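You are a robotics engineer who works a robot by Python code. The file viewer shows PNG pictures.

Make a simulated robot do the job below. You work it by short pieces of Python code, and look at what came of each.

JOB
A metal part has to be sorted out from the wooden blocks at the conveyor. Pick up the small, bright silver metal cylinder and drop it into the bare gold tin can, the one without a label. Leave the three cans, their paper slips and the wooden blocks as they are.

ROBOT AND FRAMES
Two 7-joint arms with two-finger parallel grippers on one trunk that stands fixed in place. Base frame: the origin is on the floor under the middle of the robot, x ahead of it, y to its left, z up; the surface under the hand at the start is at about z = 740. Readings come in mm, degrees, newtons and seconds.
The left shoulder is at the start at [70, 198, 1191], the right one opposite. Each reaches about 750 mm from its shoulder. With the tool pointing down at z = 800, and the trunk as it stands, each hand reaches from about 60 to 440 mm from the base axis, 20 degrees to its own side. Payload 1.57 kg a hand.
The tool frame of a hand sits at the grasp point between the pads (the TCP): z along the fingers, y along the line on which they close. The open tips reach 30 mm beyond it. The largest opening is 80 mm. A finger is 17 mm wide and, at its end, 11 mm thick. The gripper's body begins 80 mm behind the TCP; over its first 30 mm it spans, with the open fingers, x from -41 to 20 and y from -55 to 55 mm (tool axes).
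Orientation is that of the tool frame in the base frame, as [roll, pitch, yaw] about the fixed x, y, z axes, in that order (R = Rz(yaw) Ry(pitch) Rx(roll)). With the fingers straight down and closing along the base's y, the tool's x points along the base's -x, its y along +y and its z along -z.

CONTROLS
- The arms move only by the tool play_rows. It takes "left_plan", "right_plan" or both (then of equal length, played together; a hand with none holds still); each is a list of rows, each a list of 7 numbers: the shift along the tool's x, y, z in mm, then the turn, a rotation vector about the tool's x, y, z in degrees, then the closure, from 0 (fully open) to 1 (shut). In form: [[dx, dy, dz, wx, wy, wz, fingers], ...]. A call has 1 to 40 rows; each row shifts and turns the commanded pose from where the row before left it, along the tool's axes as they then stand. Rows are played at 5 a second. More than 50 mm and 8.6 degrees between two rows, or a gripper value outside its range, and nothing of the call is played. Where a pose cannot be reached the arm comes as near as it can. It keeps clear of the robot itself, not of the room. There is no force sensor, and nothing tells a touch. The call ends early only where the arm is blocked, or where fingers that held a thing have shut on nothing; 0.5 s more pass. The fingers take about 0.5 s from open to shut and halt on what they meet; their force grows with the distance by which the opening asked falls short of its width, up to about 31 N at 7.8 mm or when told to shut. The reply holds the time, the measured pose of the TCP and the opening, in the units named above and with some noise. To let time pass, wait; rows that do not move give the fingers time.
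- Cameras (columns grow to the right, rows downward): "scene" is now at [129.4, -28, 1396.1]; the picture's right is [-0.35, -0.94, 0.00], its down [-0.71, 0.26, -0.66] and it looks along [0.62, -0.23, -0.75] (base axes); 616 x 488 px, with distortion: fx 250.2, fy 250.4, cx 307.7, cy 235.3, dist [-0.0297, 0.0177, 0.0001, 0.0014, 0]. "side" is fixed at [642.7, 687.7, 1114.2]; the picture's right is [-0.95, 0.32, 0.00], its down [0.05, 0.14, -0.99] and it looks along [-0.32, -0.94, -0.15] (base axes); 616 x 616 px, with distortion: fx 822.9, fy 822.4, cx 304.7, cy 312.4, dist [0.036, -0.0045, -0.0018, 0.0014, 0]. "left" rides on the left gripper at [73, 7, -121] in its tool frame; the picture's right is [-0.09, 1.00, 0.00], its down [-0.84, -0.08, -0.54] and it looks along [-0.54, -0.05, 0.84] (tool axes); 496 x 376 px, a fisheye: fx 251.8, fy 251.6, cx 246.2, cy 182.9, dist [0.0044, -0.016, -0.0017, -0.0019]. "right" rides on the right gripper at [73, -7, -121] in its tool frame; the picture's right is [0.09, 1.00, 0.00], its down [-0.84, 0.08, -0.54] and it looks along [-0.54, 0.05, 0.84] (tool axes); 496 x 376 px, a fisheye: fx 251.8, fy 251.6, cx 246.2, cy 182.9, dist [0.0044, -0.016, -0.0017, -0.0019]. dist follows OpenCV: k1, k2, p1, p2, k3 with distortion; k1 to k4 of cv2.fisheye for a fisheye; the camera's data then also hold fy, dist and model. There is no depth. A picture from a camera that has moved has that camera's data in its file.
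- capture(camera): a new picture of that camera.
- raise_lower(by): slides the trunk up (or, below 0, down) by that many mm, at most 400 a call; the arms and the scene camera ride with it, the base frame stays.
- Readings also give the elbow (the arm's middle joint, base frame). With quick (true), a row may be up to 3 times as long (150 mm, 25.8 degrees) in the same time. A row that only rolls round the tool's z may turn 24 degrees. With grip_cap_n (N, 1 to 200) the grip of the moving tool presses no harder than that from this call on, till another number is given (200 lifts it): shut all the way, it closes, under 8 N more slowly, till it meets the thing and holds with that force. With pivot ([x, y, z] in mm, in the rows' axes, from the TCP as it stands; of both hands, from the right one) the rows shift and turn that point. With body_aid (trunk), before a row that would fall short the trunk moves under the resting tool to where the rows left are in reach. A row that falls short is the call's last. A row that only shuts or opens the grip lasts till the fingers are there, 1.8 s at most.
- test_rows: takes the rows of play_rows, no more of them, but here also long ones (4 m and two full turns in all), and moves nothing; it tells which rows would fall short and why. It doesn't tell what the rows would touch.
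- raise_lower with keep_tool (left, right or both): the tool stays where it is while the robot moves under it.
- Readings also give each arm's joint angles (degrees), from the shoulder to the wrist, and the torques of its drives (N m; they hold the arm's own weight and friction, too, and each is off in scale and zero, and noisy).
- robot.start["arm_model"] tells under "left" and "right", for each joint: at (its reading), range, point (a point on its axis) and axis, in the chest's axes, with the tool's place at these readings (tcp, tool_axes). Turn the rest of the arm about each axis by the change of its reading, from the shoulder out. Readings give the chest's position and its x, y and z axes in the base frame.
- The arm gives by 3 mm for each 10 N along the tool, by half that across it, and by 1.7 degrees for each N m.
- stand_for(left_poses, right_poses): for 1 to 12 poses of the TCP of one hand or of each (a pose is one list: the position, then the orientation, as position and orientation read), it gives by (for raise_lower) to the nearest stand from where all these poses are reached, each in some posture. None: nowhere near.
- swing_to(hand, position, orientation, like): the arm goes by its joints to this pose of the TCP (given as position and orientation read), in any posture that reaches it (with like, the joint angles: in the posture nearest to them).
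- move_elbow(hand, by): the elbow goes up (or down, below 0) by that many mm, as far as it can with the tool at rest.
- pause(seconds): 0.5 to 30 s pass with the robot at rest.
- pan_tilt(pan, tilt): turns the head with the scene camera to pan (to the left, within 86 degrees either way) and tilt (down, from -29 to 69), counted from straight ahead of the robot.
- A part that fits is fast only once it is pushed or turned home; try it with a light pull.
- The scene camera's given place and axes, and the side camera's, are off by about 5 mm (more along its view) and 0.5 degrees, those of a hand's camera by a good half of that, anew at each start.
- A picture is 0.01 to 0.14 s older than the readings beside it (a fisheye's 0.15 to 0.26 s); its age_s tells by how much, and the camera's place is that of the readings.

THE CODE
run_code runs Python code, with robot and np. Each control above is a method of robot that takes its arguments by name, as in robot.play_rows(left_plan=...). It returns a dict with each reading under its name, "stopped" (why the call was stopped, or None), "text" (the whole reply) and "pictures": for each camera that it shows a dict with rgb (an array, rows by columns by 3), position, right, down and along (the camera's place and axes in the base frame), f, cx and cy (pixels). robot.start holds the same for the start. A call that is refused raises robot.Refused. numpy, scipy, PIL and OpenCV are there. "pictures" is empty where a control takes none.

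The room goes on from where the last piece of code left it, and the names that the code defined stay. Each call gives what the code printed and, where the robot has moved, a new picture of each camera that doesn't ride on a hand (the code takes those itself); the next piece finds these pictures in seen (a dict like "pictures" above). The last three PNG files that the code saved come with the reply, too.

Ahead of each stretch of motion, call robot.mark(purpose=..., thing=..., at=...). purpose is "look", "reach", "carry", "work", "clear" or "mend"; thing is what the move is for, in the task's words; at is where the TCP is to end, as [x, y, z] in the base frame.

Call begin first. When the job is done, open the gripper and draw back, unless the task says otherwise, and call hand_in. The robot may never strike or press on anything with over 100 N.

Request:
begin()

```text
The code runs in /workdir/runs/start0.
t: 0.0
left_position: [444.9, 181.6, 1169.5]
left_orientation: [180.0, -0.1, 180.0]
left_finger_gap: 80.0
left_joint angles: [108.1, 45.5, -79.4, 78.5, -81.4, 115.2, -143.8]
left_joint torques: [8.91, -2.43, 6.31, -1.05, 0.73, -0.07, 0.09]
left_elbow: [252.5, 356.2, 1254.5]
right_position: [437.8, -197.2, 1140.3]
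right_orientation: [180.0, 0.0, 179.9]
right_finger_gap: 80.1
right_joint angles: [107.4, 52.1, -83.8, 85.7, -80.3, 110.4, -144.0]
right_joint torques: [10.52, -0.99, 5.86, -1.3, 0.65, 0.05, 0.0]
right_elbow: [232.7, -376.7, 1247.5]
trunk travel left (down, up): [-765.0, 175.0]
chest position: [3.5, 0.3, 1190.4]
chest axes: [[1.0, -0.0002, -0.0029], [0.0002, 1.0, 0.0001], [0.0029, -0.0001, 1.0]]
head pan, tilt: [-20.3, 48.8]
at 0 s; pictures: scene, side
```

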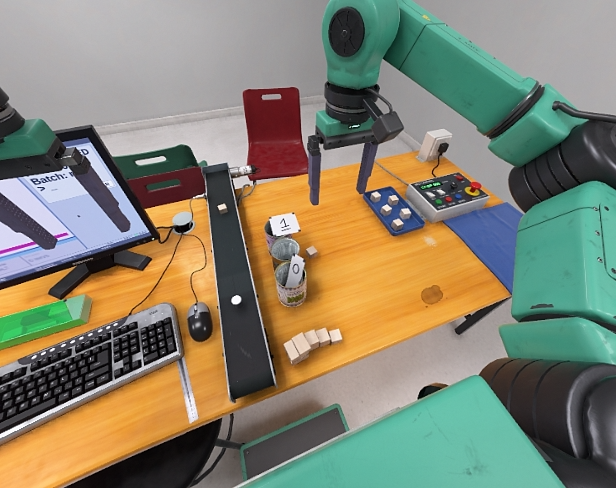

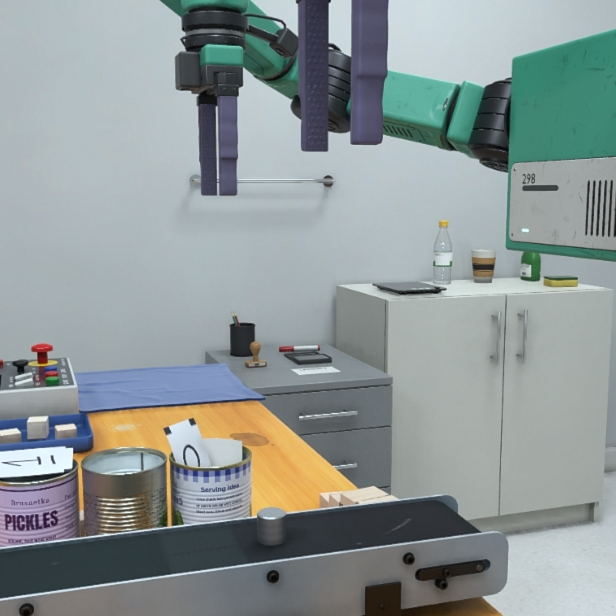

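```python
import cv2, json
from PIL import Image
S=robot.start
print(S.keys())
print({k:v for k,v in S.items() if k not in('pictures','text')})
P=S['pictures']
for k,p in P.items(): print(k,{a:b for a,b in p.items() if a!='rgb'})
def crop(p,box,s,name):
    im=Image.fromarray(np.asarray(p['rgb']).astype(np.uint8)).crop(box)
    im.resize((im.width*s,im.height*s),Image.BICUBIC).save(name)
crop(P['scene'],(190,180,350,380),6,'a.png')
crop(P['side'],(0,400,320,580),4,'b.png')
rl=robot.capture(camera='left'); rr=robot.capture(camera='right')
print(rl['text']);print(rr['text'])
Image.fromarray(np.hstack([rl['pictures']['left']['rgb'],rr['pictures']['right']['rgb']])).resize((1984,752),Image.BICUBIC).save('c.png')
```

```text
dict_keys(['stopped', 'text', 't', 'left_position', 'left_orientation', 'left_finger_gap', 'left_joint angles', 'left_joint torques', 'left_elbow', 'right_position', 'right_orientation', 'right_finger_gap', 'right_joint angles', 'right_joint torques', 'right_elbow', 'trunk travel left (down, up)', 'chest position', 'chest axes', 'head pan, tilt', 'pictures', 'arm_model'])
{'stopped': None, 't': 0.0, 'left_position': [444.9, 181.6, 1169.5], 'left_orientation': [180.0, -0.1, 180.0], 'left_finger_gap': 80.0, 'left_joint angles': [108.1, 45.5, -79.4, 78.5, -81.4, 115.2, -143.8], 'left_joint torques': [8.91, -2.43, 6.31, -1.05, 0.73, -0.07, 0.09], 'left_elbow': [252.5, 356.2, 1254.5], 'right_position': [437.8, -197.2, 1140.3], 'right_orientation': [180.0, 0.0, 179.9], 'right_finger_gap': 80.1, 'right_joint angles': [107.4, 52.1, -83.8, 85.7, -80.3, 110.4, -144.0], 'right_joint torques': [10.52, -0.99, 5.86, -1.3, 0.65, 0.05, 0.0], 'right_elbow': [232.7, -376.7, 1247.5], 'trunk travel left (down, up)': [-765.0, 175.0], 'chest position': [3.5, 0.3, 1190.4], 'chest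 axes': [[1.0, -0.0002, -0.0029], [0.0002, 1.0, 0.0001], [0.0029, -0.0001, 1.0]], 'head pan, tilt': [-20.3, 48.8], 'arm_model': {'left': {'at': [108.06, 45.48, -79.36, 78.54, -81.43, 115.24, -143.79], 'range': [[-66.0, 170.0], [-23.0, 147.0], [-147.0, 147.0], [2.0, 144.0], [-164.0, 164.0], [-115.0, 115.0], [-172.0, 172.0]], 'point': [[66.6, 133.7, 0.5], [66.6, 198.5, 0.5], [116.5, 251.9, 16.9], [249.9, 357.5, 66.2], [331.1, 332.0, 109.3], [438.4, 182.1, 192.6], [438.6, 182.1, 137.6]], 'axis': [[0.0, -1.0, 0.0001], [-0.3127, 0.0001, 0.9499], [-0.6661, -0.713, -0.2192], [0.4324, -0.1296, -0.8923], [-0.728, 0.5337, -0.4303], [0.5905, 0.807, 0.002], [-0.0045, 0.0009, 1.0]], 'slides': [False, False, False, False, False, False, False], 'tcp': [439.3, 182.0, -17.4], 'tool_axes': [[-1.0, -0.0004, -0.0045], [-0.0004, 1.0, -0.0009], [0.0045, -0.0009, -1.0]]}, 'right': {'at': [107.45, 52.07, -83.8, 85.69, -80.35, 110.45, -143.99], 'range': [[-66.0, 170.0], [-23.0, 147.0], [-147.0, 147.0], [2.0, 144.0], [-164.0, 164.0], [-115.0, 115.0], [-172.0, 172.0]], 'point': [[66.6, -133.4, 0.5], [66.6, -198.2, 0.5], [110.5, -257.4, 14.5], [232.8, -378.3, 56.5], [316.6, -351.2, 93.1], [429.7, -198.1, 161.4], [429.9, -198.1, 106.4]], 'axis': [[0.0, -1.0, 0.0001], [0.3026, -0.0001, -0.9531], [0.5859, -0.7887, 0.1861], [-0.382, -0.0663, 0.9218], [0.7567, 0.5502, 0.3532], [-0.5871, 0.8095, -0.0032], [0.0052, -0.0002, -1.0]], 'slides': [False, False, False, False, False, False, False], 'tcp': [430.7, -198.1, -48.6], 'tool_axes': [[-1.0, 0.001, -0.0052], [0.001, 1.0, -0.0002], [0.0052, -0.0002, -1.0]]}}}
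scene {'position': array([ 129.4,  -28. , 1396.1]), 'right': array([-3.466e-01, -9.380e-01,  9.000e-04]), 'down': array([-0.7077,  0.2609, -0.6565]), 'along': array([ 0.6156, -0.2282, -0.7543]), 'f': 250.2, 'cx': 307.7, 'cy': 235.3, 'fy': 250.4, 'dist': array([-0.0297,  0.0177,  0.0001,  0.0014,  0.    ]), 'model': 'radial', 'age_s': 0.045}
right {'position': array([ 365.9, -204.7, 1259.4]), 'right': array([-0.0913,  0.9959, -0.    ]), 'down': array([0.8373, 0.0768, 0.5413]), 'along': array([ 0.539 ,  0.0494, -0.8409]), 'f': 251.8, 'cx': 246.2, 'cy': 182.9, 'fy': 251.6, 'dist': array([ 0.0044, -0.016 , -0.0017, -0.0019]), 'model': 'fisheye', 'age_s': 0.225}
left {'position': array([ 373.6,  188.2, 1292.2]), 'right': array([ 0.0907,  0.9959, -0.0015]), 'down': array([ 0.8367, -0.0754,  0.5424]), 'along': array([ 0.54  , -0.0504, -0.8402]), 'f': 251.8, 'cx': 246.2, 'cy': 182.9, 'fy': 251.6, 'dist': array([ 0.0044, -0.016 , -0.0017, -0.0019]), 'model': 'fisheye', 'age_s': 0.199}
side {'position': array([ 642.7,  687.7, 1114.2]), 'right': array([-0.9464,  0.3231,  0.    ]), 'down': array([ 0.047 ,  0.1377, -0.9894]), 'along': array([-0.3197, -0.9363, -0.1455]), 'f': 822.9, 'cx': 304.7, 'cy': 312.4, 'fy': 822.4, 'dist': array([ 0.036 , -0.0045, -0.0018,  0.0014,  0.    ]), 'model': 'radial', 'age_s': 0.038}
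taken
taken
at 0 s; pictures: a.png, b.png, c.png
```

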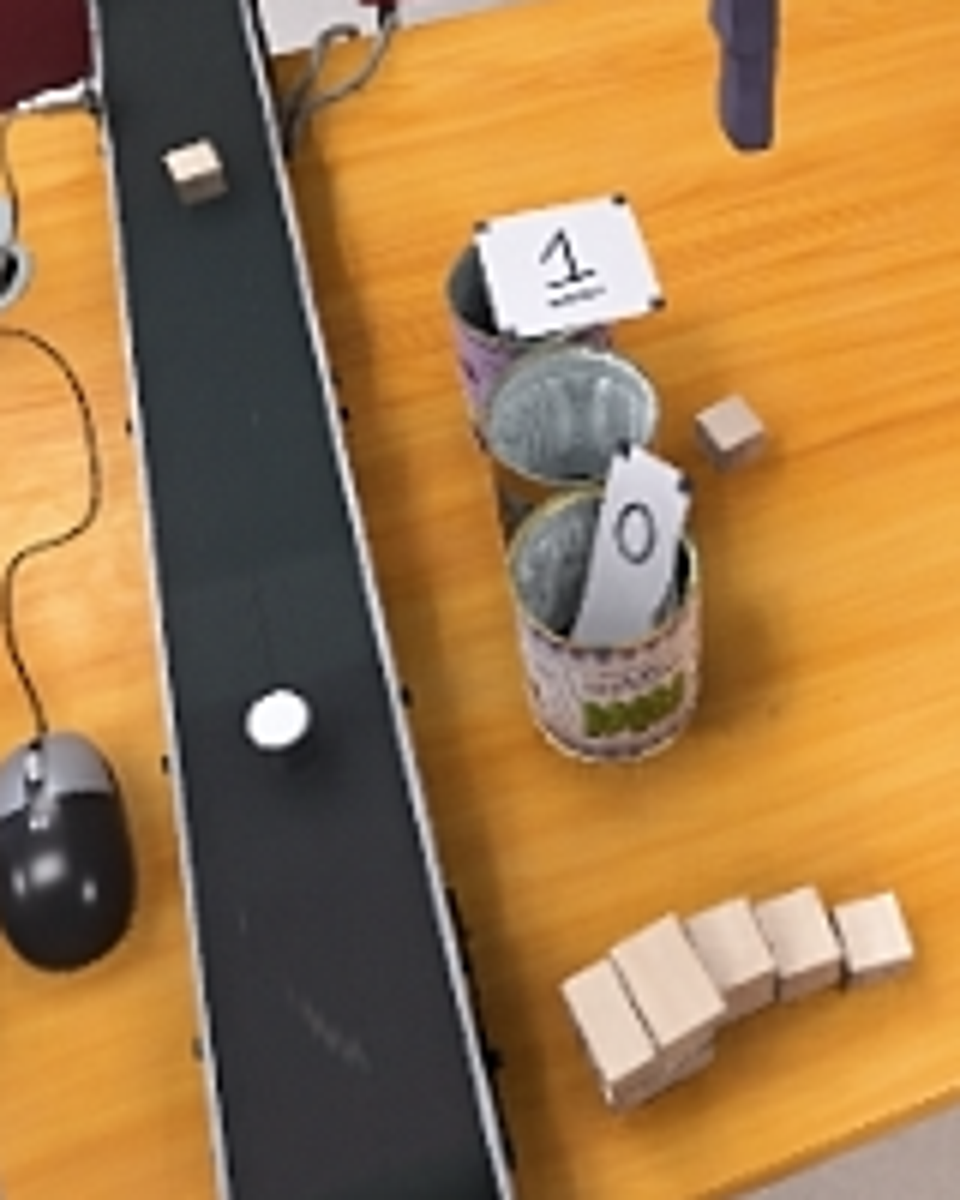

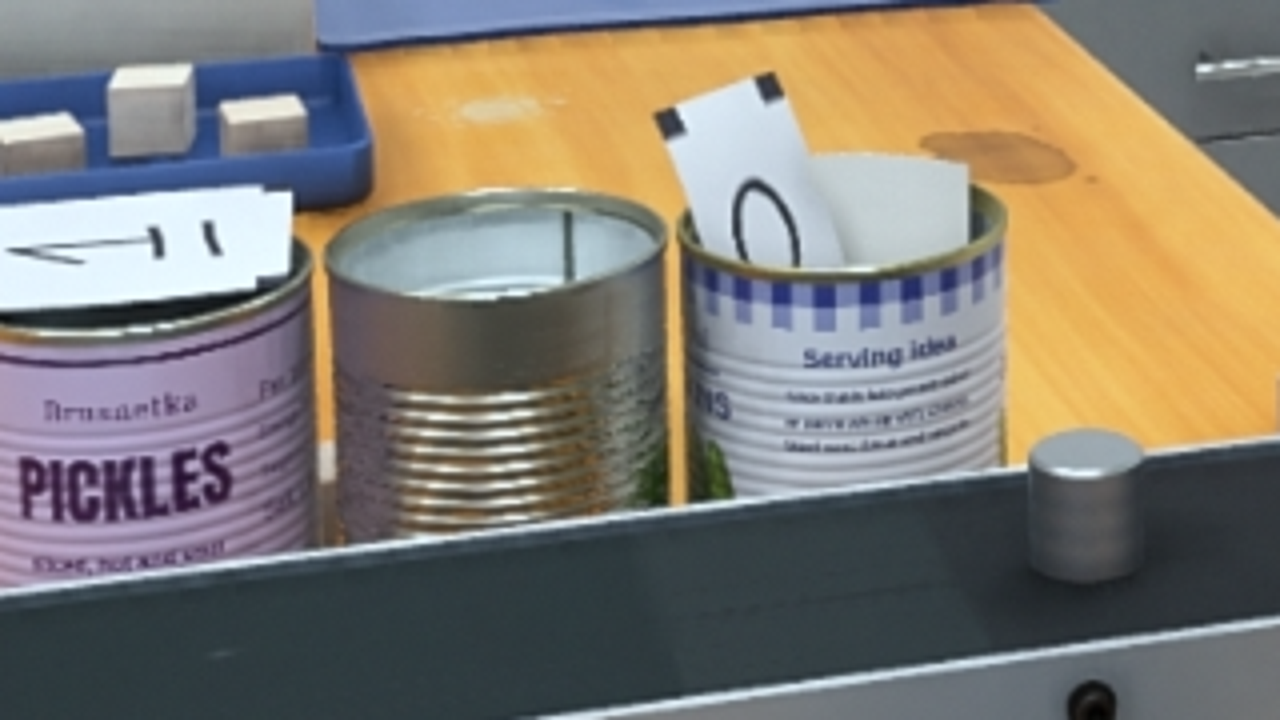

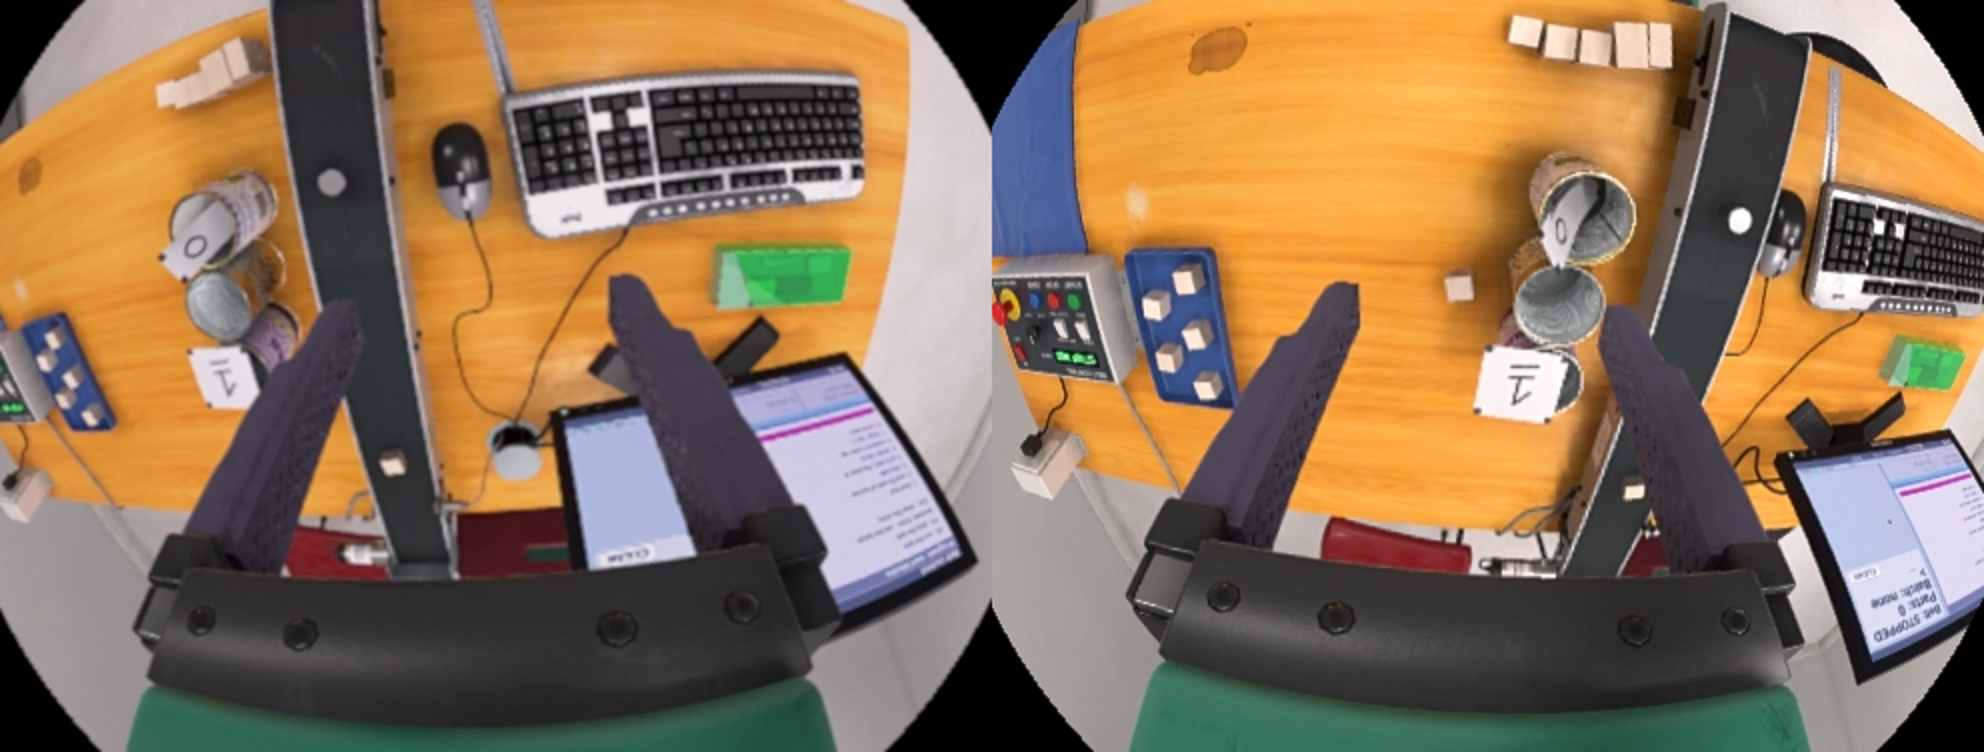

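```python
from scipy.spatial.transform import Rotation as Rot
def Kd(p): return np.array([[p['f'],0,p['cx']],[0,p['fy'],p['cy']],[0,0,1.]]),np.array(p['dist'],float)
def Rc(p): return np.array([p['right'],p['down'],p['along']],float)
def ray(p,uv):
    K,d=Kd(p); a=np.array(uv,float).reshape(1,1,2)
    n=(cv2.fisheye.undistortPoints(a,K,d) if p['model']=='fisheye' else cv2.undistortPoints(a,K,d)).ravel()
    v=Rc(p).T@np.array([n[0],n[1],1]); return np.array(p['position'],float),v/np.linalg.norm(v)
def proj(p,X):
    K,d=Kd(p); c=(np.atleast_2d(X)-p['position'])@Rc(p).T
    if p['model']=='fisheye': return cv2.fisheye.projectPoints(c.reshape(-1,1,3),np.zeros(3),np.zeros(3),K,d)[0].reshape(-1,2)
    return cv2.projectPoints(c.reshape(-1,1,3),np.zeros(3),np.zeros(3),K,d)[0].reshape(-1,2)
def tri(obs):
    A=np.zeros((3,3));b=np.zeros(3);rs=[ray(p,uv) for p,uv in obs]
    for o,v in rs:
        M=np.eye(3)-np.outer(v,v);A+=M;b+=M@o
    X=np.linalg.solve(A,b)
    return X.round(1),[round(float(np.linalg.norm(np.cross(X-o,v))),1) for o,v in rs]
def onz(p,uv,z):
    o,v=ray(p,uv);return (o+v*(z-o[2])/v[2]).round(1)
PL=rl['pictures']['left'];PR=rr['pictures']['right']
sc=lambda x,y:(P['scene'],(190+x/6-.5,180+y/6-.5))
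sd=lambda x,y:(P['side'],(x/4-.5,400+y/4-.5))
lf=lambda x,y:(PL,(x/2-.5,y/2-.5))
rt=lambda x,y:(PR,(x/2-496.5,y/2-.5))
ct=tri([sc(278,718),sd(1086,452),lf(331,182),rt(1739,220)]);print('cyl top',ct)
cr=tri([sc(573,415),sd(497,243),lf(217,307),rt(1560,305)]);print('can rim',cr)
print('can0',tri([sc(603,568),sd(843,225),rt(1588,216)]))
print('slip0 corners',tri([sc(628,442),sd(655,112),lf(183,283)]),tri([sc(692,483),sd(772,70),lf(159,260)]))
z=ct[0][2]
print('cyl edges',onz(*sd(1028,455),z),onz(*sd(1144,450),z))
d=np.dot(ct[0]-P['side']['position'],P['side']['along']);print('dia',116/4*d/822.9,'h',(558-452)/4*d/822.9)
for zz in (780,790,795,800,805,810): print(zz,(proj(P['side'],[ct[0][0],ct[0][1],zz])[0]+.5-[0,400])*4)
z=cr[0][2]
print('can edges',onz(*sd(326,255),z),onz(*sd(668,232),z))
print('slip1',[onz(*sc(*q),z+1) for q in [(474,225),(622,195),(665,305),(503,340)]])
print('belt',[onz(*sc(*q),805) for q in [(172,720),(392,720),(220,1190),(505,1190),(100,100),(265,100)]])
```

```text
cyl top (array([450.1,  35.4, 842.1]), [2.3, 2.7, 5.2, 2.4])
can rim (array([ 554.8, -121.1,  849.9]), [4.6, 3.3, 6.3, 1.9])
can0 (array([ 471.2, -107.1,  846.7]), [1.9, 1.9, 0.7])
slip0 corners (array([ 512.3, -136.4,  874.7]), [5.3, 3.1, 5.8]) (array([ 479.7, -153.9,  878.8]), [5.1, 2.4, 6.0])
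cyl edges [465.   39.6 842.1] [440.7  45.  842.1]
dia 25.088691870215094 h 22.92587360554138
780 [1090.92714466  711.17971709]
790 [1090.65712043  667.7789342 ]
795 [1090.52177919  646.02403767]
800 [1090.3862147   624.23245042]
805 [1090.25042407  602.40390263]
810 [1090.11440441  580.53812103]
can edges [ 598.8 -120.2  849.9] [ 516.7 -110.4  849.9]
slip1 [array([ 686.5, -105.3,  850.9]), array([ 681.2, -183.7,  850.9]), array([ 600. , -179.3,  850.9]), array([605.5, -98.8, 850.9])]
belt [array([486.3,  85.3, 805. ]), array([454. ,  -3.7, 805. ]), array([298. ,  92.8, 805. ]), array([263.7,  -1.5, 805. ]), array([917.5,  75.5, 805. ]), array([882.1, -19.2, 805. ])]
at 0 s; pictures: none, as the robot has not moved
```

```python
from scipy.interpolate import CubicSpline
def Rm(e): return Rot.from_euler('xyz',e,degrees=True)
def bez(ctrl,n,ease=True):
    c=np.array(ctrl,float);t=np.linspace(0,1,600);from math import comb
    k=len(c)-1
    B=sum(comb(k,i)*(t**i*(1-t)**(k-i))[:,None]*c[i] for i in range(k+1))
    s=np.r_[0,np.cumsum(np.linalg.norm(np.diff(B,axis=0),axis=1))]
    u=np.arange(1,n+1)/n
    if ease: u=0.25*u+0.75*(3*u**2-2*u**3)
    return np.stack([np.interp(u*s[-1],s,B[:,j]) for j in range(3)],1)
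def rows(p0,R0,pts,R1,g):
    n=len(pts);g=np.broadcast_to(g,(n,));w=(R0.inv()*R1).as_rotvec()/n
    out=[];p=np.array(p0,float);R=R0
    for q,gg in zip(pts,g):
        d=R.inv().apply(q-p);out.append([*map(float,d),*map(float,np.degrees(w)),float(gg)]);p=q;R=R*Rot.from_rotvec(w)
    return out
p0=np.array(S['right_position']);R0=Rm(S['right_orientation']);RD=Rm([180,0,180])
pre=np.array([450,35,915.])
A=bez([p0,[443,-90,1060],[450,35,1020],pre],12)
print(A.round())
B=bez([pre,[450,35,851]],4)
C=bez([[450,35,851],[450,35,960],[560,-20,960],[555,-121,960],[555,-121,905]],12)
D=bez([[555,-121,905],[555,-121,840]],4)
allp=np.vstack([A,B,C,D])
r=robot.test_rows(right_plan=rows(p0,R0,allp,RD,0.4));print(r['text'])
print(np.linalg.norm(np.diff(np.vstack([p0,allp]),axis=0),axis=1).round())
crop(P['side'],(160,0,420,210),4,'a.png')
crop(P['side'],(220,470,520,616),4,'b.png')
```

```text
[[ 4.380e+02 -1.880e+02  1.133e+03]
 [ 4.390e+02 -1.710e+02  1.121e+03]
 [ 4.400e+02 -1.470e+02  1.106e+03]
 [ 4.420e+02 -1.190e+02  1.088e+03]
 [ 4.430e+02 -8.800e+01  1.069e+03]
 [ 4.450e+02 -5.600e+01  1.048e+03]
 [ 4.470e+02 -2.600e+01  1.025e+03]
 [ 4.480e+02  1.000e+00  1.000e+03]
 [ 4.490e+02  2.000e+01  9.730e+02]
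 [ 4.500e+02  3.100e+01  9.470e+02]
 [ 4.500e+02  3.400e+01  9.270e+02]
 [ 4.500e+02  3.500e+01  9.150e+02]]
every row is in reach
[12. 21. 28. 33. 37. 38. 38. 37. 33. 28. 21. 12. 12. 20. 20. 12. 10. 17.
 22. 27. 30. 31. 31. 30. 27. 22. 17. 10. 12. 21. 21. 12.]
at 0 s; pictures: scene, side, a.png, b.png
```

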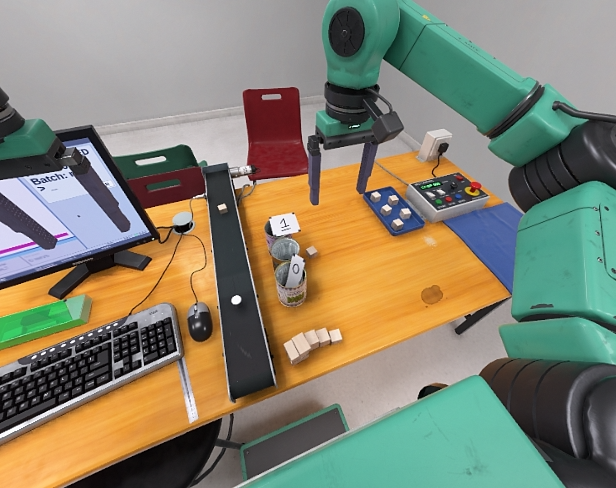

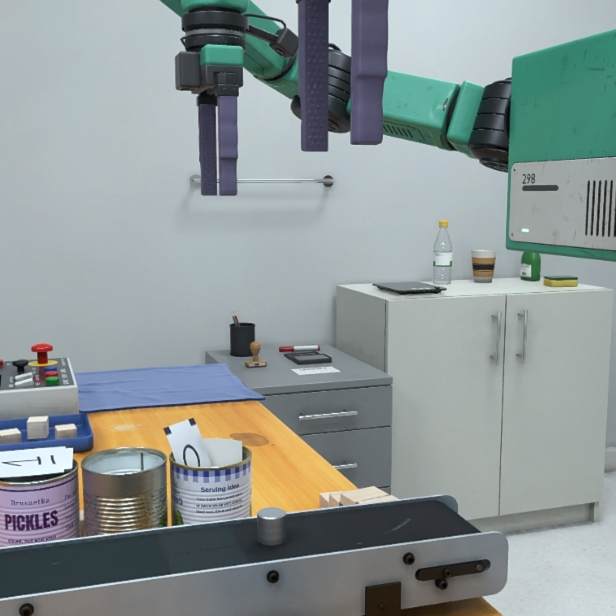

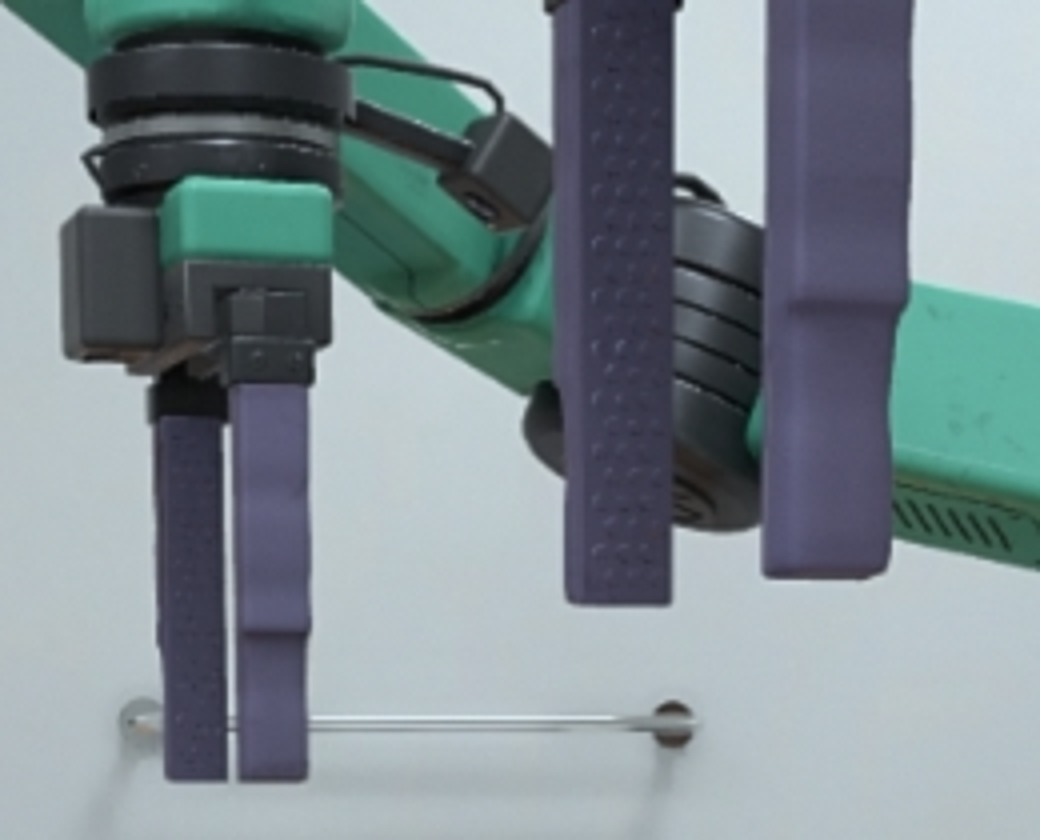

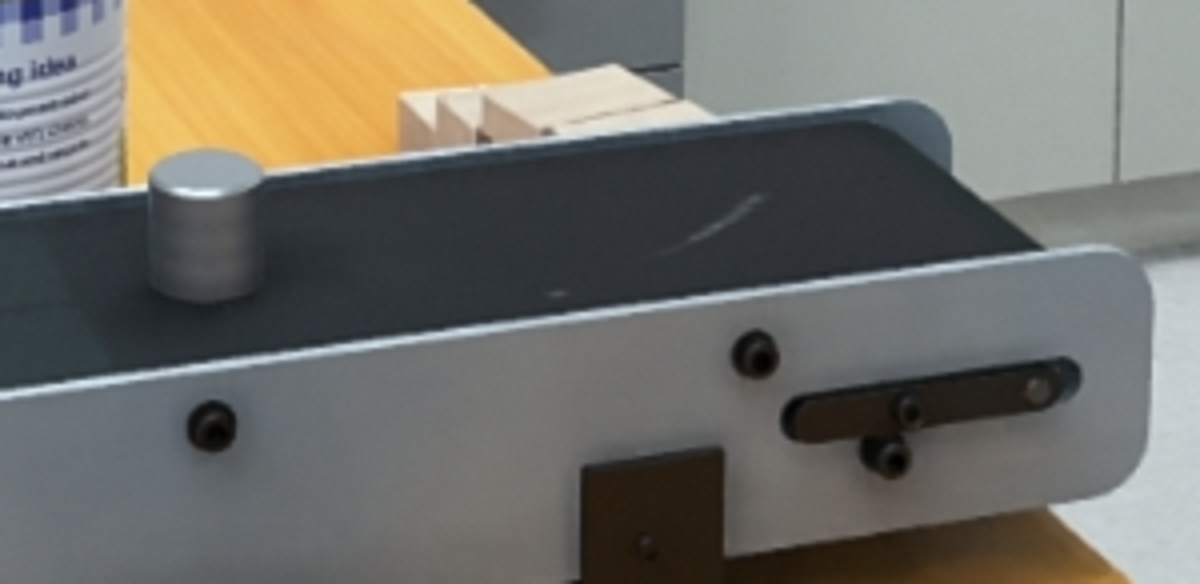

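```python
pre=np.array([450,35,900.])
A=bez([p0,[443,-90,1055],[450,35,1010],pre],12)
robot.mark(purpose="reach",thing="small silver metal cylinder",at=[450,35,852])
r=robot.play_rows(right_plan=rows(p0,R0,A,RD,np.minimum(0.4,np.arange(1,13)*0.05)));print(r['text'])
H1=robot.capture(camera='right')['pictures']['right']
crop(H1,(0,0,496,376),3,'a.png')
```

```text
t: 3.4
left_position: [446.3, 183.0, 1170.4]
left_orientation: [-179.9, -0.1, 180.0]
left_finger_gap: 80.0
left_joint angles: [108.1, 45.4, -79.4, 78.4, -81.4, 115.3, -143.9]
left_joint torques: [8.56, -2.63, 6.07, -0.95, 0.81, -0.03, 0.05]
left_elbow: [255.4, 358.6, 1257.7]
right_position: [449.2, 37.2, 901.9]
right_orientation: [180.0, 0.0, 180.0]
right_finger_gap: 47.8
right_joint angles: [83.0, 10.8, -95.2, 67.5, -94.1, 81.2, -122.6]
right_joint torques: [12.73, 0.22, 5.97, 0.12, 0.7, 0.09, 0.02]
right_elbow: [318.2, -218.3, 1157.6]
right joints allow a turn about the tool's z of: [290.0, -40.0]
trunk travel left (down, up): [-765.0, 175.0]
chest position: [4.6, -0.4, 1191.2]
chest axes: [[1.0, 0.0, -0.0031], [0.0, 1.0, -0.0008], [0.0031, 0.0008, 1.0]]
head pan, tilt: [-20.3, 48.8]
at 3 s; pictures: scene, side, a.png
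```

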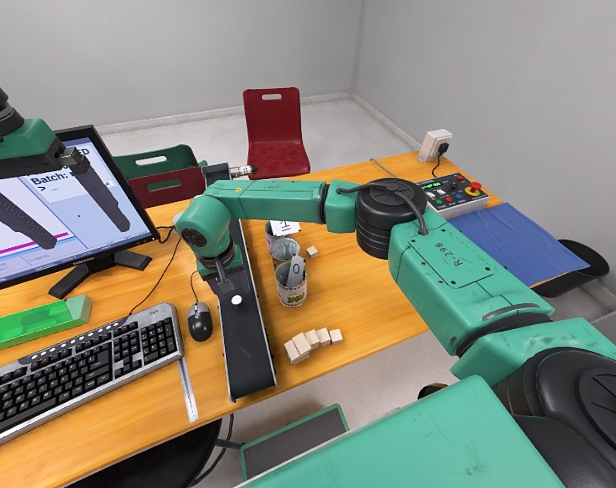

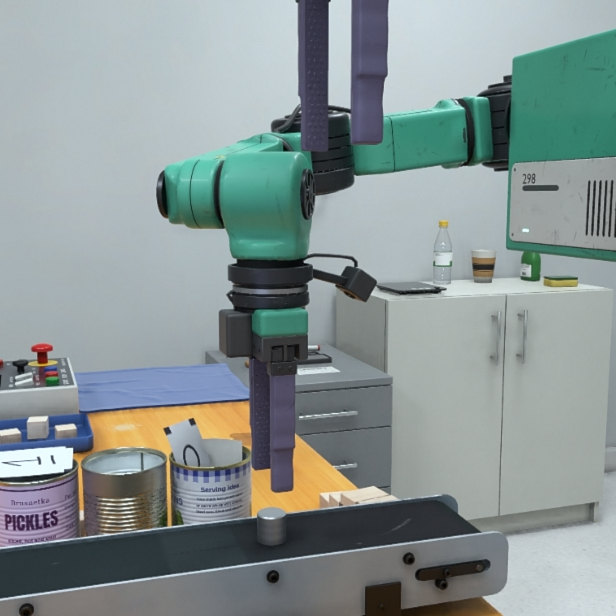

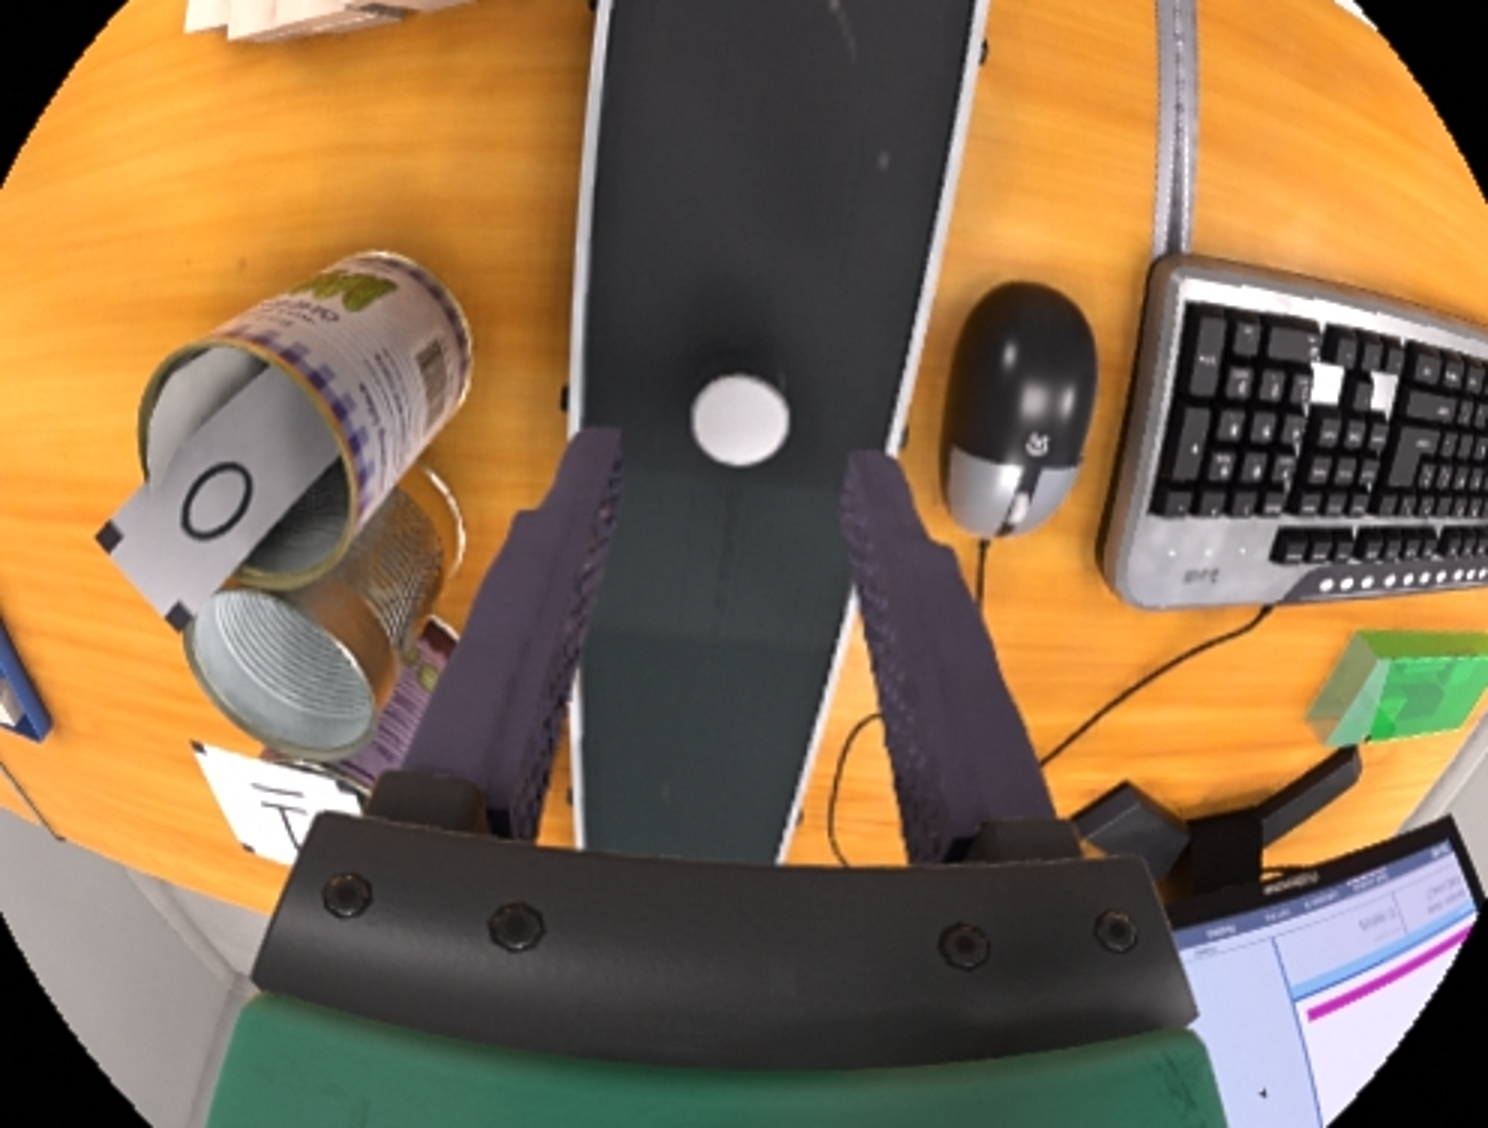

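```python
r1=r;SD1=seen['side']
h1=lambda x,y:(H1,(x/3-.5,y/3-.5))
T=np.array(r['right_position']);g=r['right_finger_gap']
print('pred tips hand',(proj(H1,[T+[-8.5,-g/2,-30],T+[-8.5,g/2,-30]])+.5)*3)
print('meas tips',onz(*h1(621,427),T[2]-30),onz(*h1(848,450),T[2]-30))
for z in (838,842,846): print(z,onz(*h1(740.5,419.5),z),np.linalg.norm(onz(*h1(692,419.5),z)-onz(*h1(789,419.5),z)))
print(tri([h1(740.5,419.5),sd(1086,452)]),tri([h1(740.5,419.5),rt(1739,220)]))
im=Image.fromarray(SD1['rgb']).crop((220,430,330,560)).resize((880,1040),Image.BICUBIC);a=np.array(im)
pts=[T+[sx*8.5,sy*(g/2+t),-30] for sx in(-1,1) for sy in(-1,1) for t in (0,11)]
for u in proj(SD1,pts): cv2.circle(a,tuple(((u+.5-[220,430])*8).astype(int).tolist()),3,(255,0,0),-1)
Image.fromarray(a).save('a.png')
# can rim overlays
def ring(c,rad): t=np.linspace(0,2*np.pi,40);return np.array(c)+rad*np.c_[np.cos(t),np.sin(t),0*t]
def over(p,pts,half,size=500):
    uv=proj(p,pts);c=uv.mean(0).round().astype(int);s=size/(2*half)
    a=np.array(Image.fromarray(p['rgb']).crop((c[0]-half,c[1]-half,c[0]+half,c[1]+half)).resize((size,size),Image.BICUBIC))
    for u in uv: cv2.circle(a,tuple(((u+.5-c+half)*s).round().astype(int).tolist()),2,(255,0,0),-1)
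    return a
rg=ring(cr[0],40)
Image.fromarray(np.vstack([np.hstack([over(P['scene'],rg,25),over(P['side'],rg,55)]),np.hstack([over(PR,rg,35),over(H1,rg,50)])])).save('b.png')
```

```text
pred tips hand [[633.974892   418.77306104]
 [854.84685473 437.47523177]]
meas tips [442.9  10.5 871.9] [443.9  60.1 871.9]
838 [453.3  37.3 838. ] 25.4043303395307
842 [451.6  37.2 842. ] 24.806853891616324
846 [449.9  37.  846. ] 24.299794237811977
(array([451.8,  37.4, 840.4]), [0.4, 0.4]) (array([451.9,  37.3, 842. ]), [0.3, 0.3])
at 3 s; pictures: a.png, b.png
```

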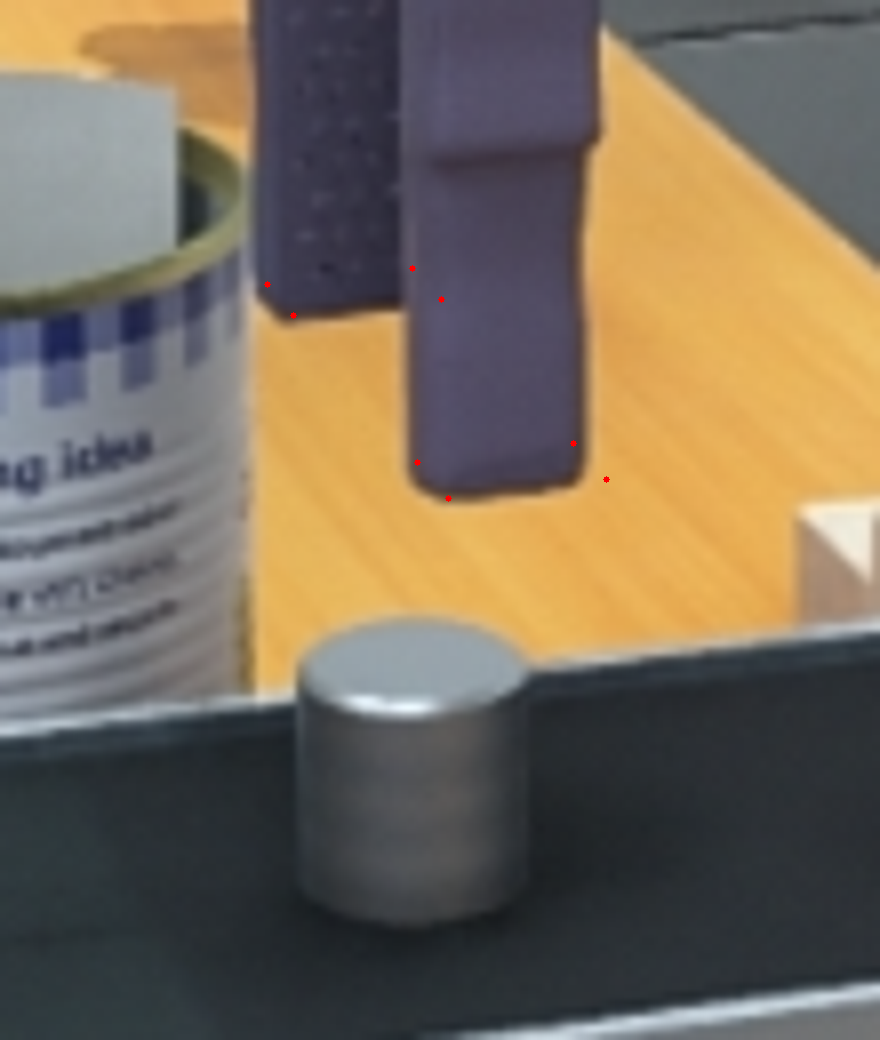

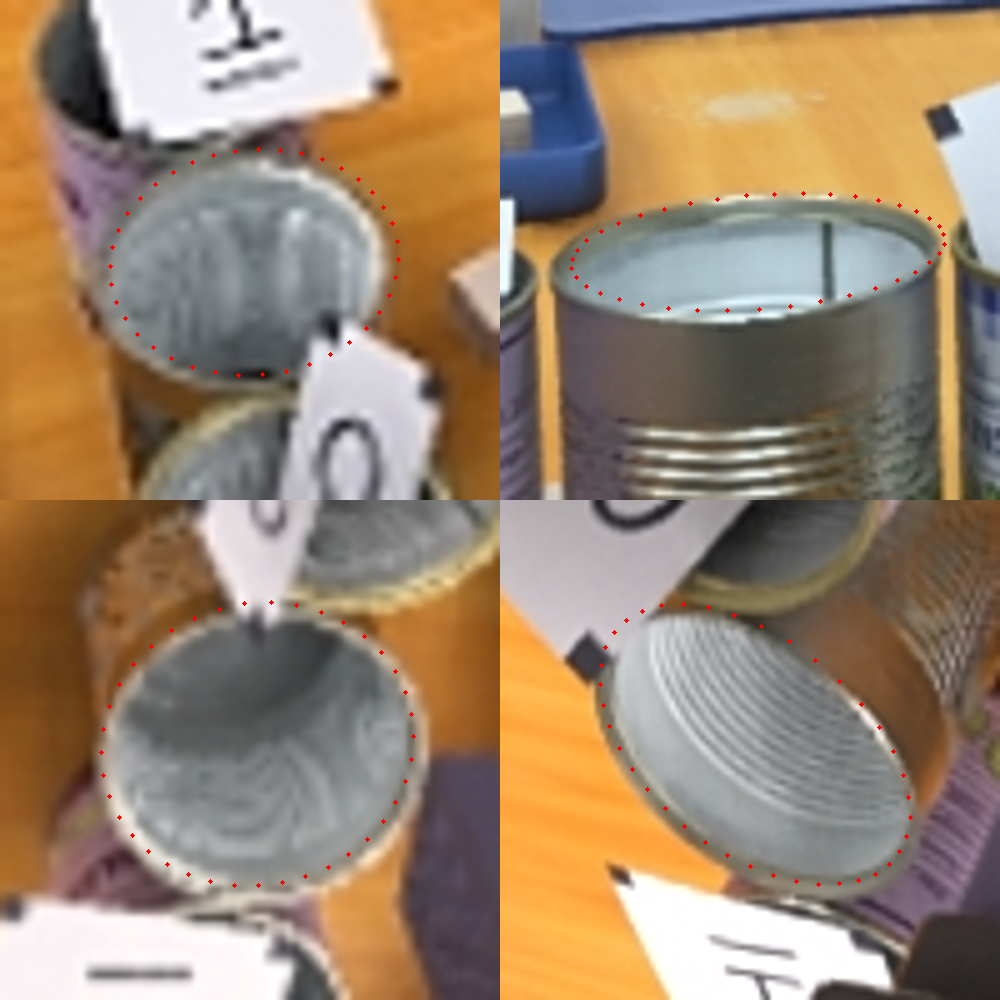

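```python
cur=np.array([449.4,37.0,901.5]);G=np.array([450.6,38.2,851.5])
robot.mark(purpose="reach",thing="small silver metal cylinder",at=G.tolist())
pl=rows(cur,RD,bez([cur,G],4),RD,0.4)+[[0,0,0,0,0,0,1.0]]
r=robot.play_rows(right_plan=pl,grip_cap_n=20);print(r['text'])
H2=robot.capture(camera='right')['pictures']['right']
crop(H2,(0,0,496,376),3,'a.png')
crop(robot.capture(camera='side')['pictures']['side'],(220,450,330,570),8,'b.png')
```

```text
t: 5.9
left_position: [446.1, 182.7, 1170.5]
left_orientation: [-179.9, -0.1, 180.0]
left_finger_gap: 80.0
left_joint angles: [108.1, 45.4, -79.4, 78.4, -81.4, 115.3, -143.9]
left_joint torques: [8.46, -2.27, 6.13, -1.27, 0.74, -0.04, 0.05]
left_elbow: [255.4, 358.6, 1257.7]
right_position: [450.7, 34.4, 849.8]
right_orientation: [179.9, -0.1, -180.0]
right_finger_gap: 23.8
right_joint angles: [77.7, 9.0, -97.7, 62.7, -96.5, 75.9, -124.8]
right_joint torques: [11.22, -0.54, 4.78, 0.2, 0.58, 0.14, -0.04]
right_elbow: [316.0, -210.8, 1133.1]
right joints allow a turn about the tool's z of: [300.0, -40.0]
trunk travel left (down, up): [-765.0, 175.0]
chest position: [4.5, -0.7, 1191.2]
chest axes: [[1.0, 0.0, -0.003], [0.0, 1.0, -0.0006], [0.003, 0.0006, 1.0]]
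head pan, tilt: [-20.3, 48.8]
at 6 s; pictures: scene, side, a.png, b.png
```

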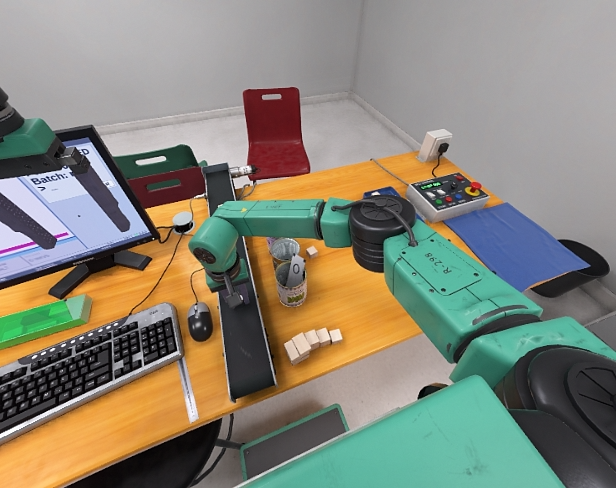

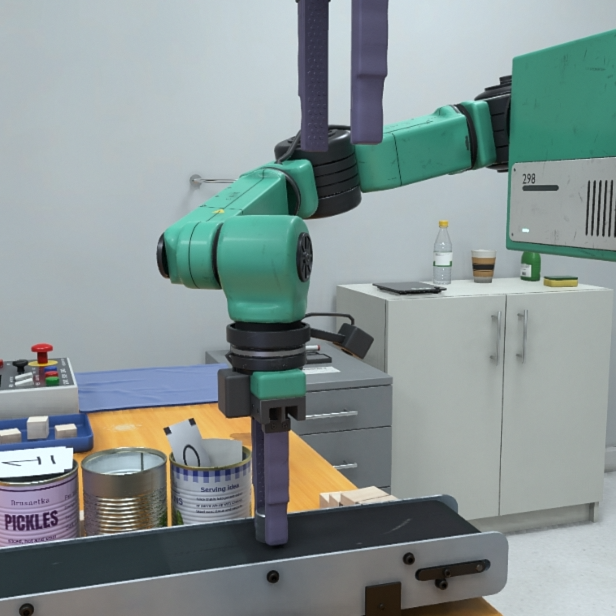

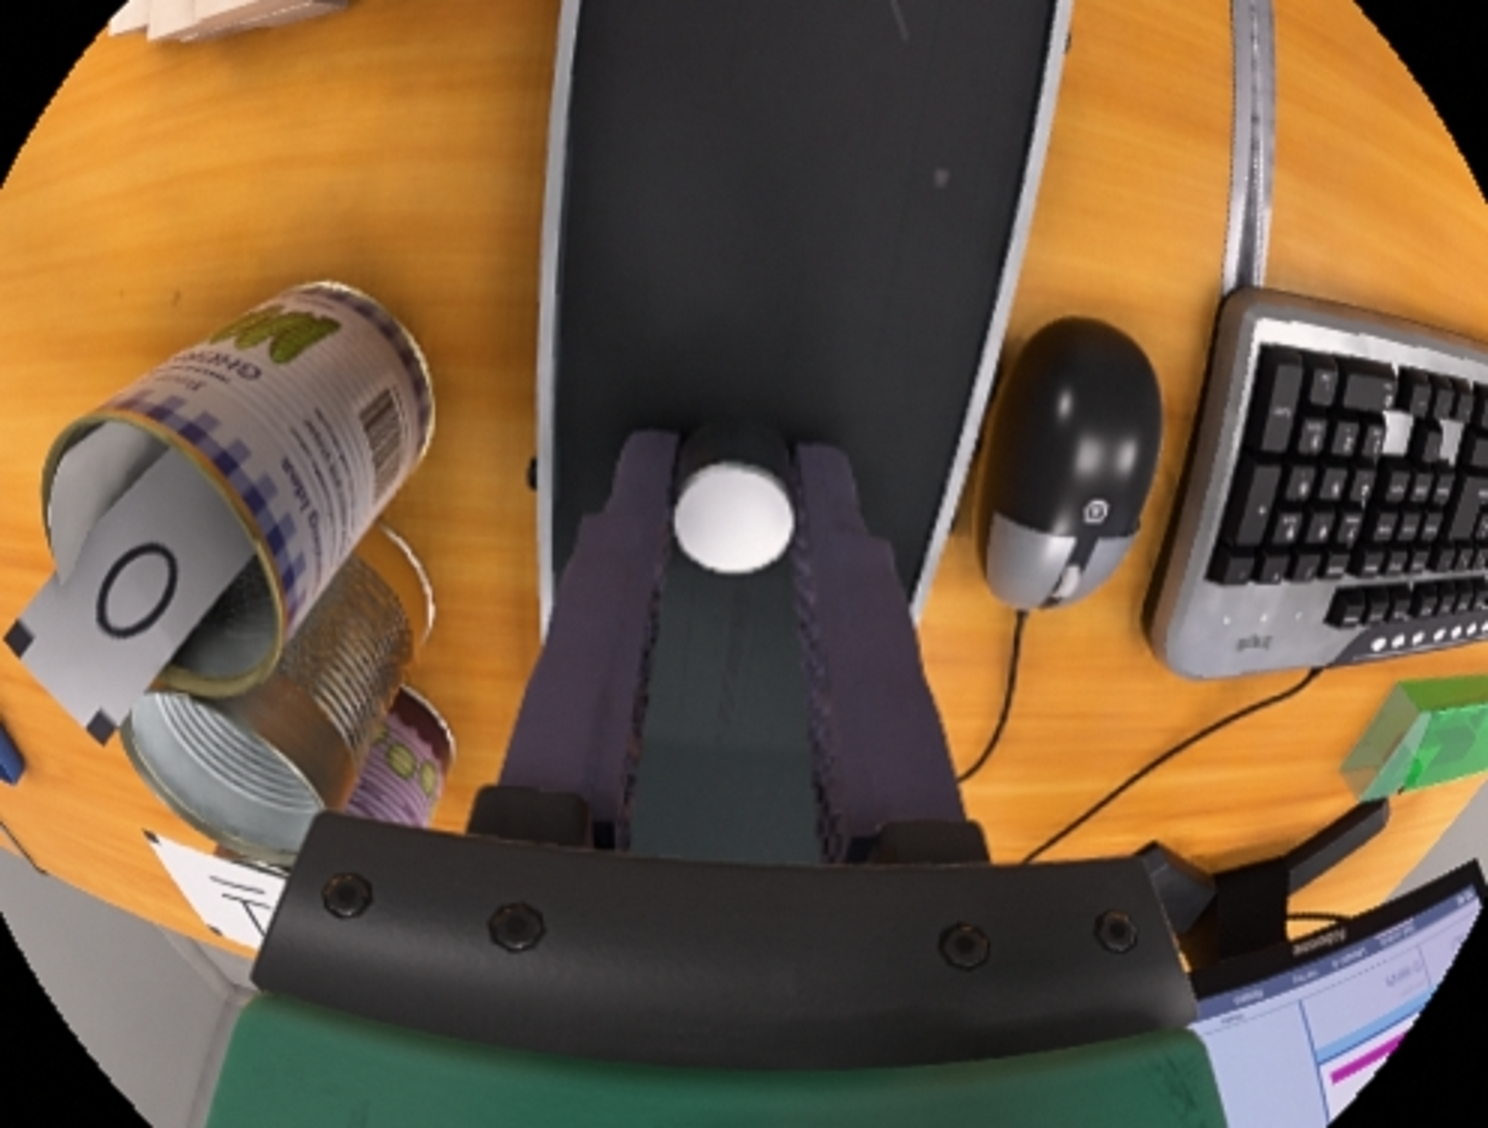

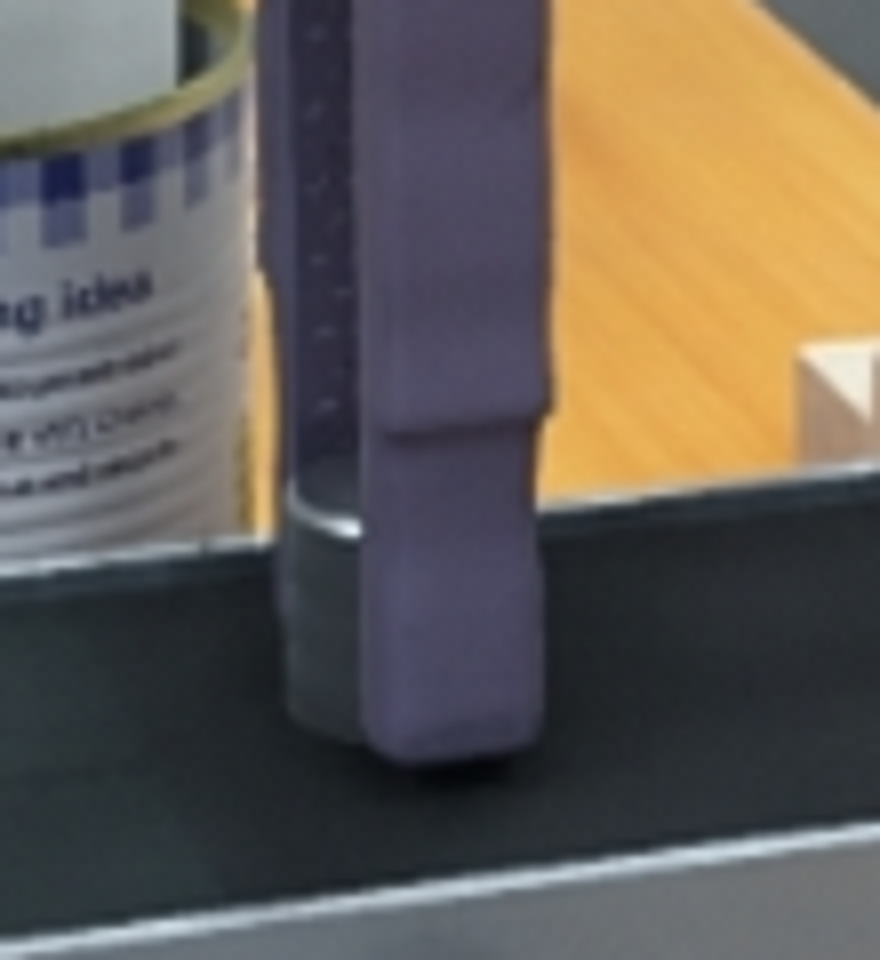

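```python
cur=np.array([450.8,35.5,850.]);O=np.array([556.5,-118,900.])
C=bez([cur,[450.8,35.5,965],[520,-25,950],[556.5,-118,965],O],11)
print(C.round())
robot.mark(purpose="carry",thing="small silver metal cylinder into the bare gold tin can",at=[556.5,-118,850])
r=robot.play_rows(right_plan=rows(cur,RD,C,RD,1.0));print(r['text'])
H3=robot.capture(camera='right')['pictures']['right']
crop(H3,(0,0,496,376),3,'a.png')
crop(robot.capture(camera='side')['pictures']['side'],(40,380,240,540),6,'b.png')
```

```text
[[ 451.   35.  861.]
 [ 453.   34.  880.]
 [ 459.   28.  904.]
 [ 472.   13.  927.]
 [ 491.   -9.  942.]
 [ 510.  -36.  948.]
 [ 528.  -64.  948.]
 [ 543.  -90.  941.]
 [ 552. -109.  928.]
 [ 556. -117.  911.]
 [ 556. -118.  900.]]
t: 8.9
left_position: [445.8, 182.7, 1170.6]
left_orientation: [-179.9, -0.1, 180.0]
left_finger_gap: 80.0
left_joint angles: [108.1, 45.4, -79.3, 78.4, -81.4, 115.3, -143.8]
left_joint torques: [8.38, -2.59, 6.2, -1.26, 0.76, -0.04, 0.05]
left_elbow: [255.4, 358.6, 1257.7]
right_position: [555.1, -116.2, 901.1]
right_orientation: [180.0, 0.0, -179.9]
right_finger_gap: 23.8
right_joint angles: [82.4, 21.9, -92.8, 47.1, -91.4, 80.9, -154.6]
right_joint torques: [14.61, -0.21, 5.0, -0.5, 0.72, 0.07, -0.02]
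right_elbow: [310.6, -267.8, 1156.4]
right joints allow a turn about the tool's z of: [320.0, -10.0]
trunk travel left (down, up): [-765.0, 175.0]
chest position: [3.7, 1.3, 1190.7]
chest axes: [[1.0, 0.0, -0.0033], [0.0, 1.0, -0.0003], [0.0033, 0.0003, 1.0]]
head pan, tilt: [-20.3, 48.8]
at 9 s; pictures: scene, side, a.png, b.png
```

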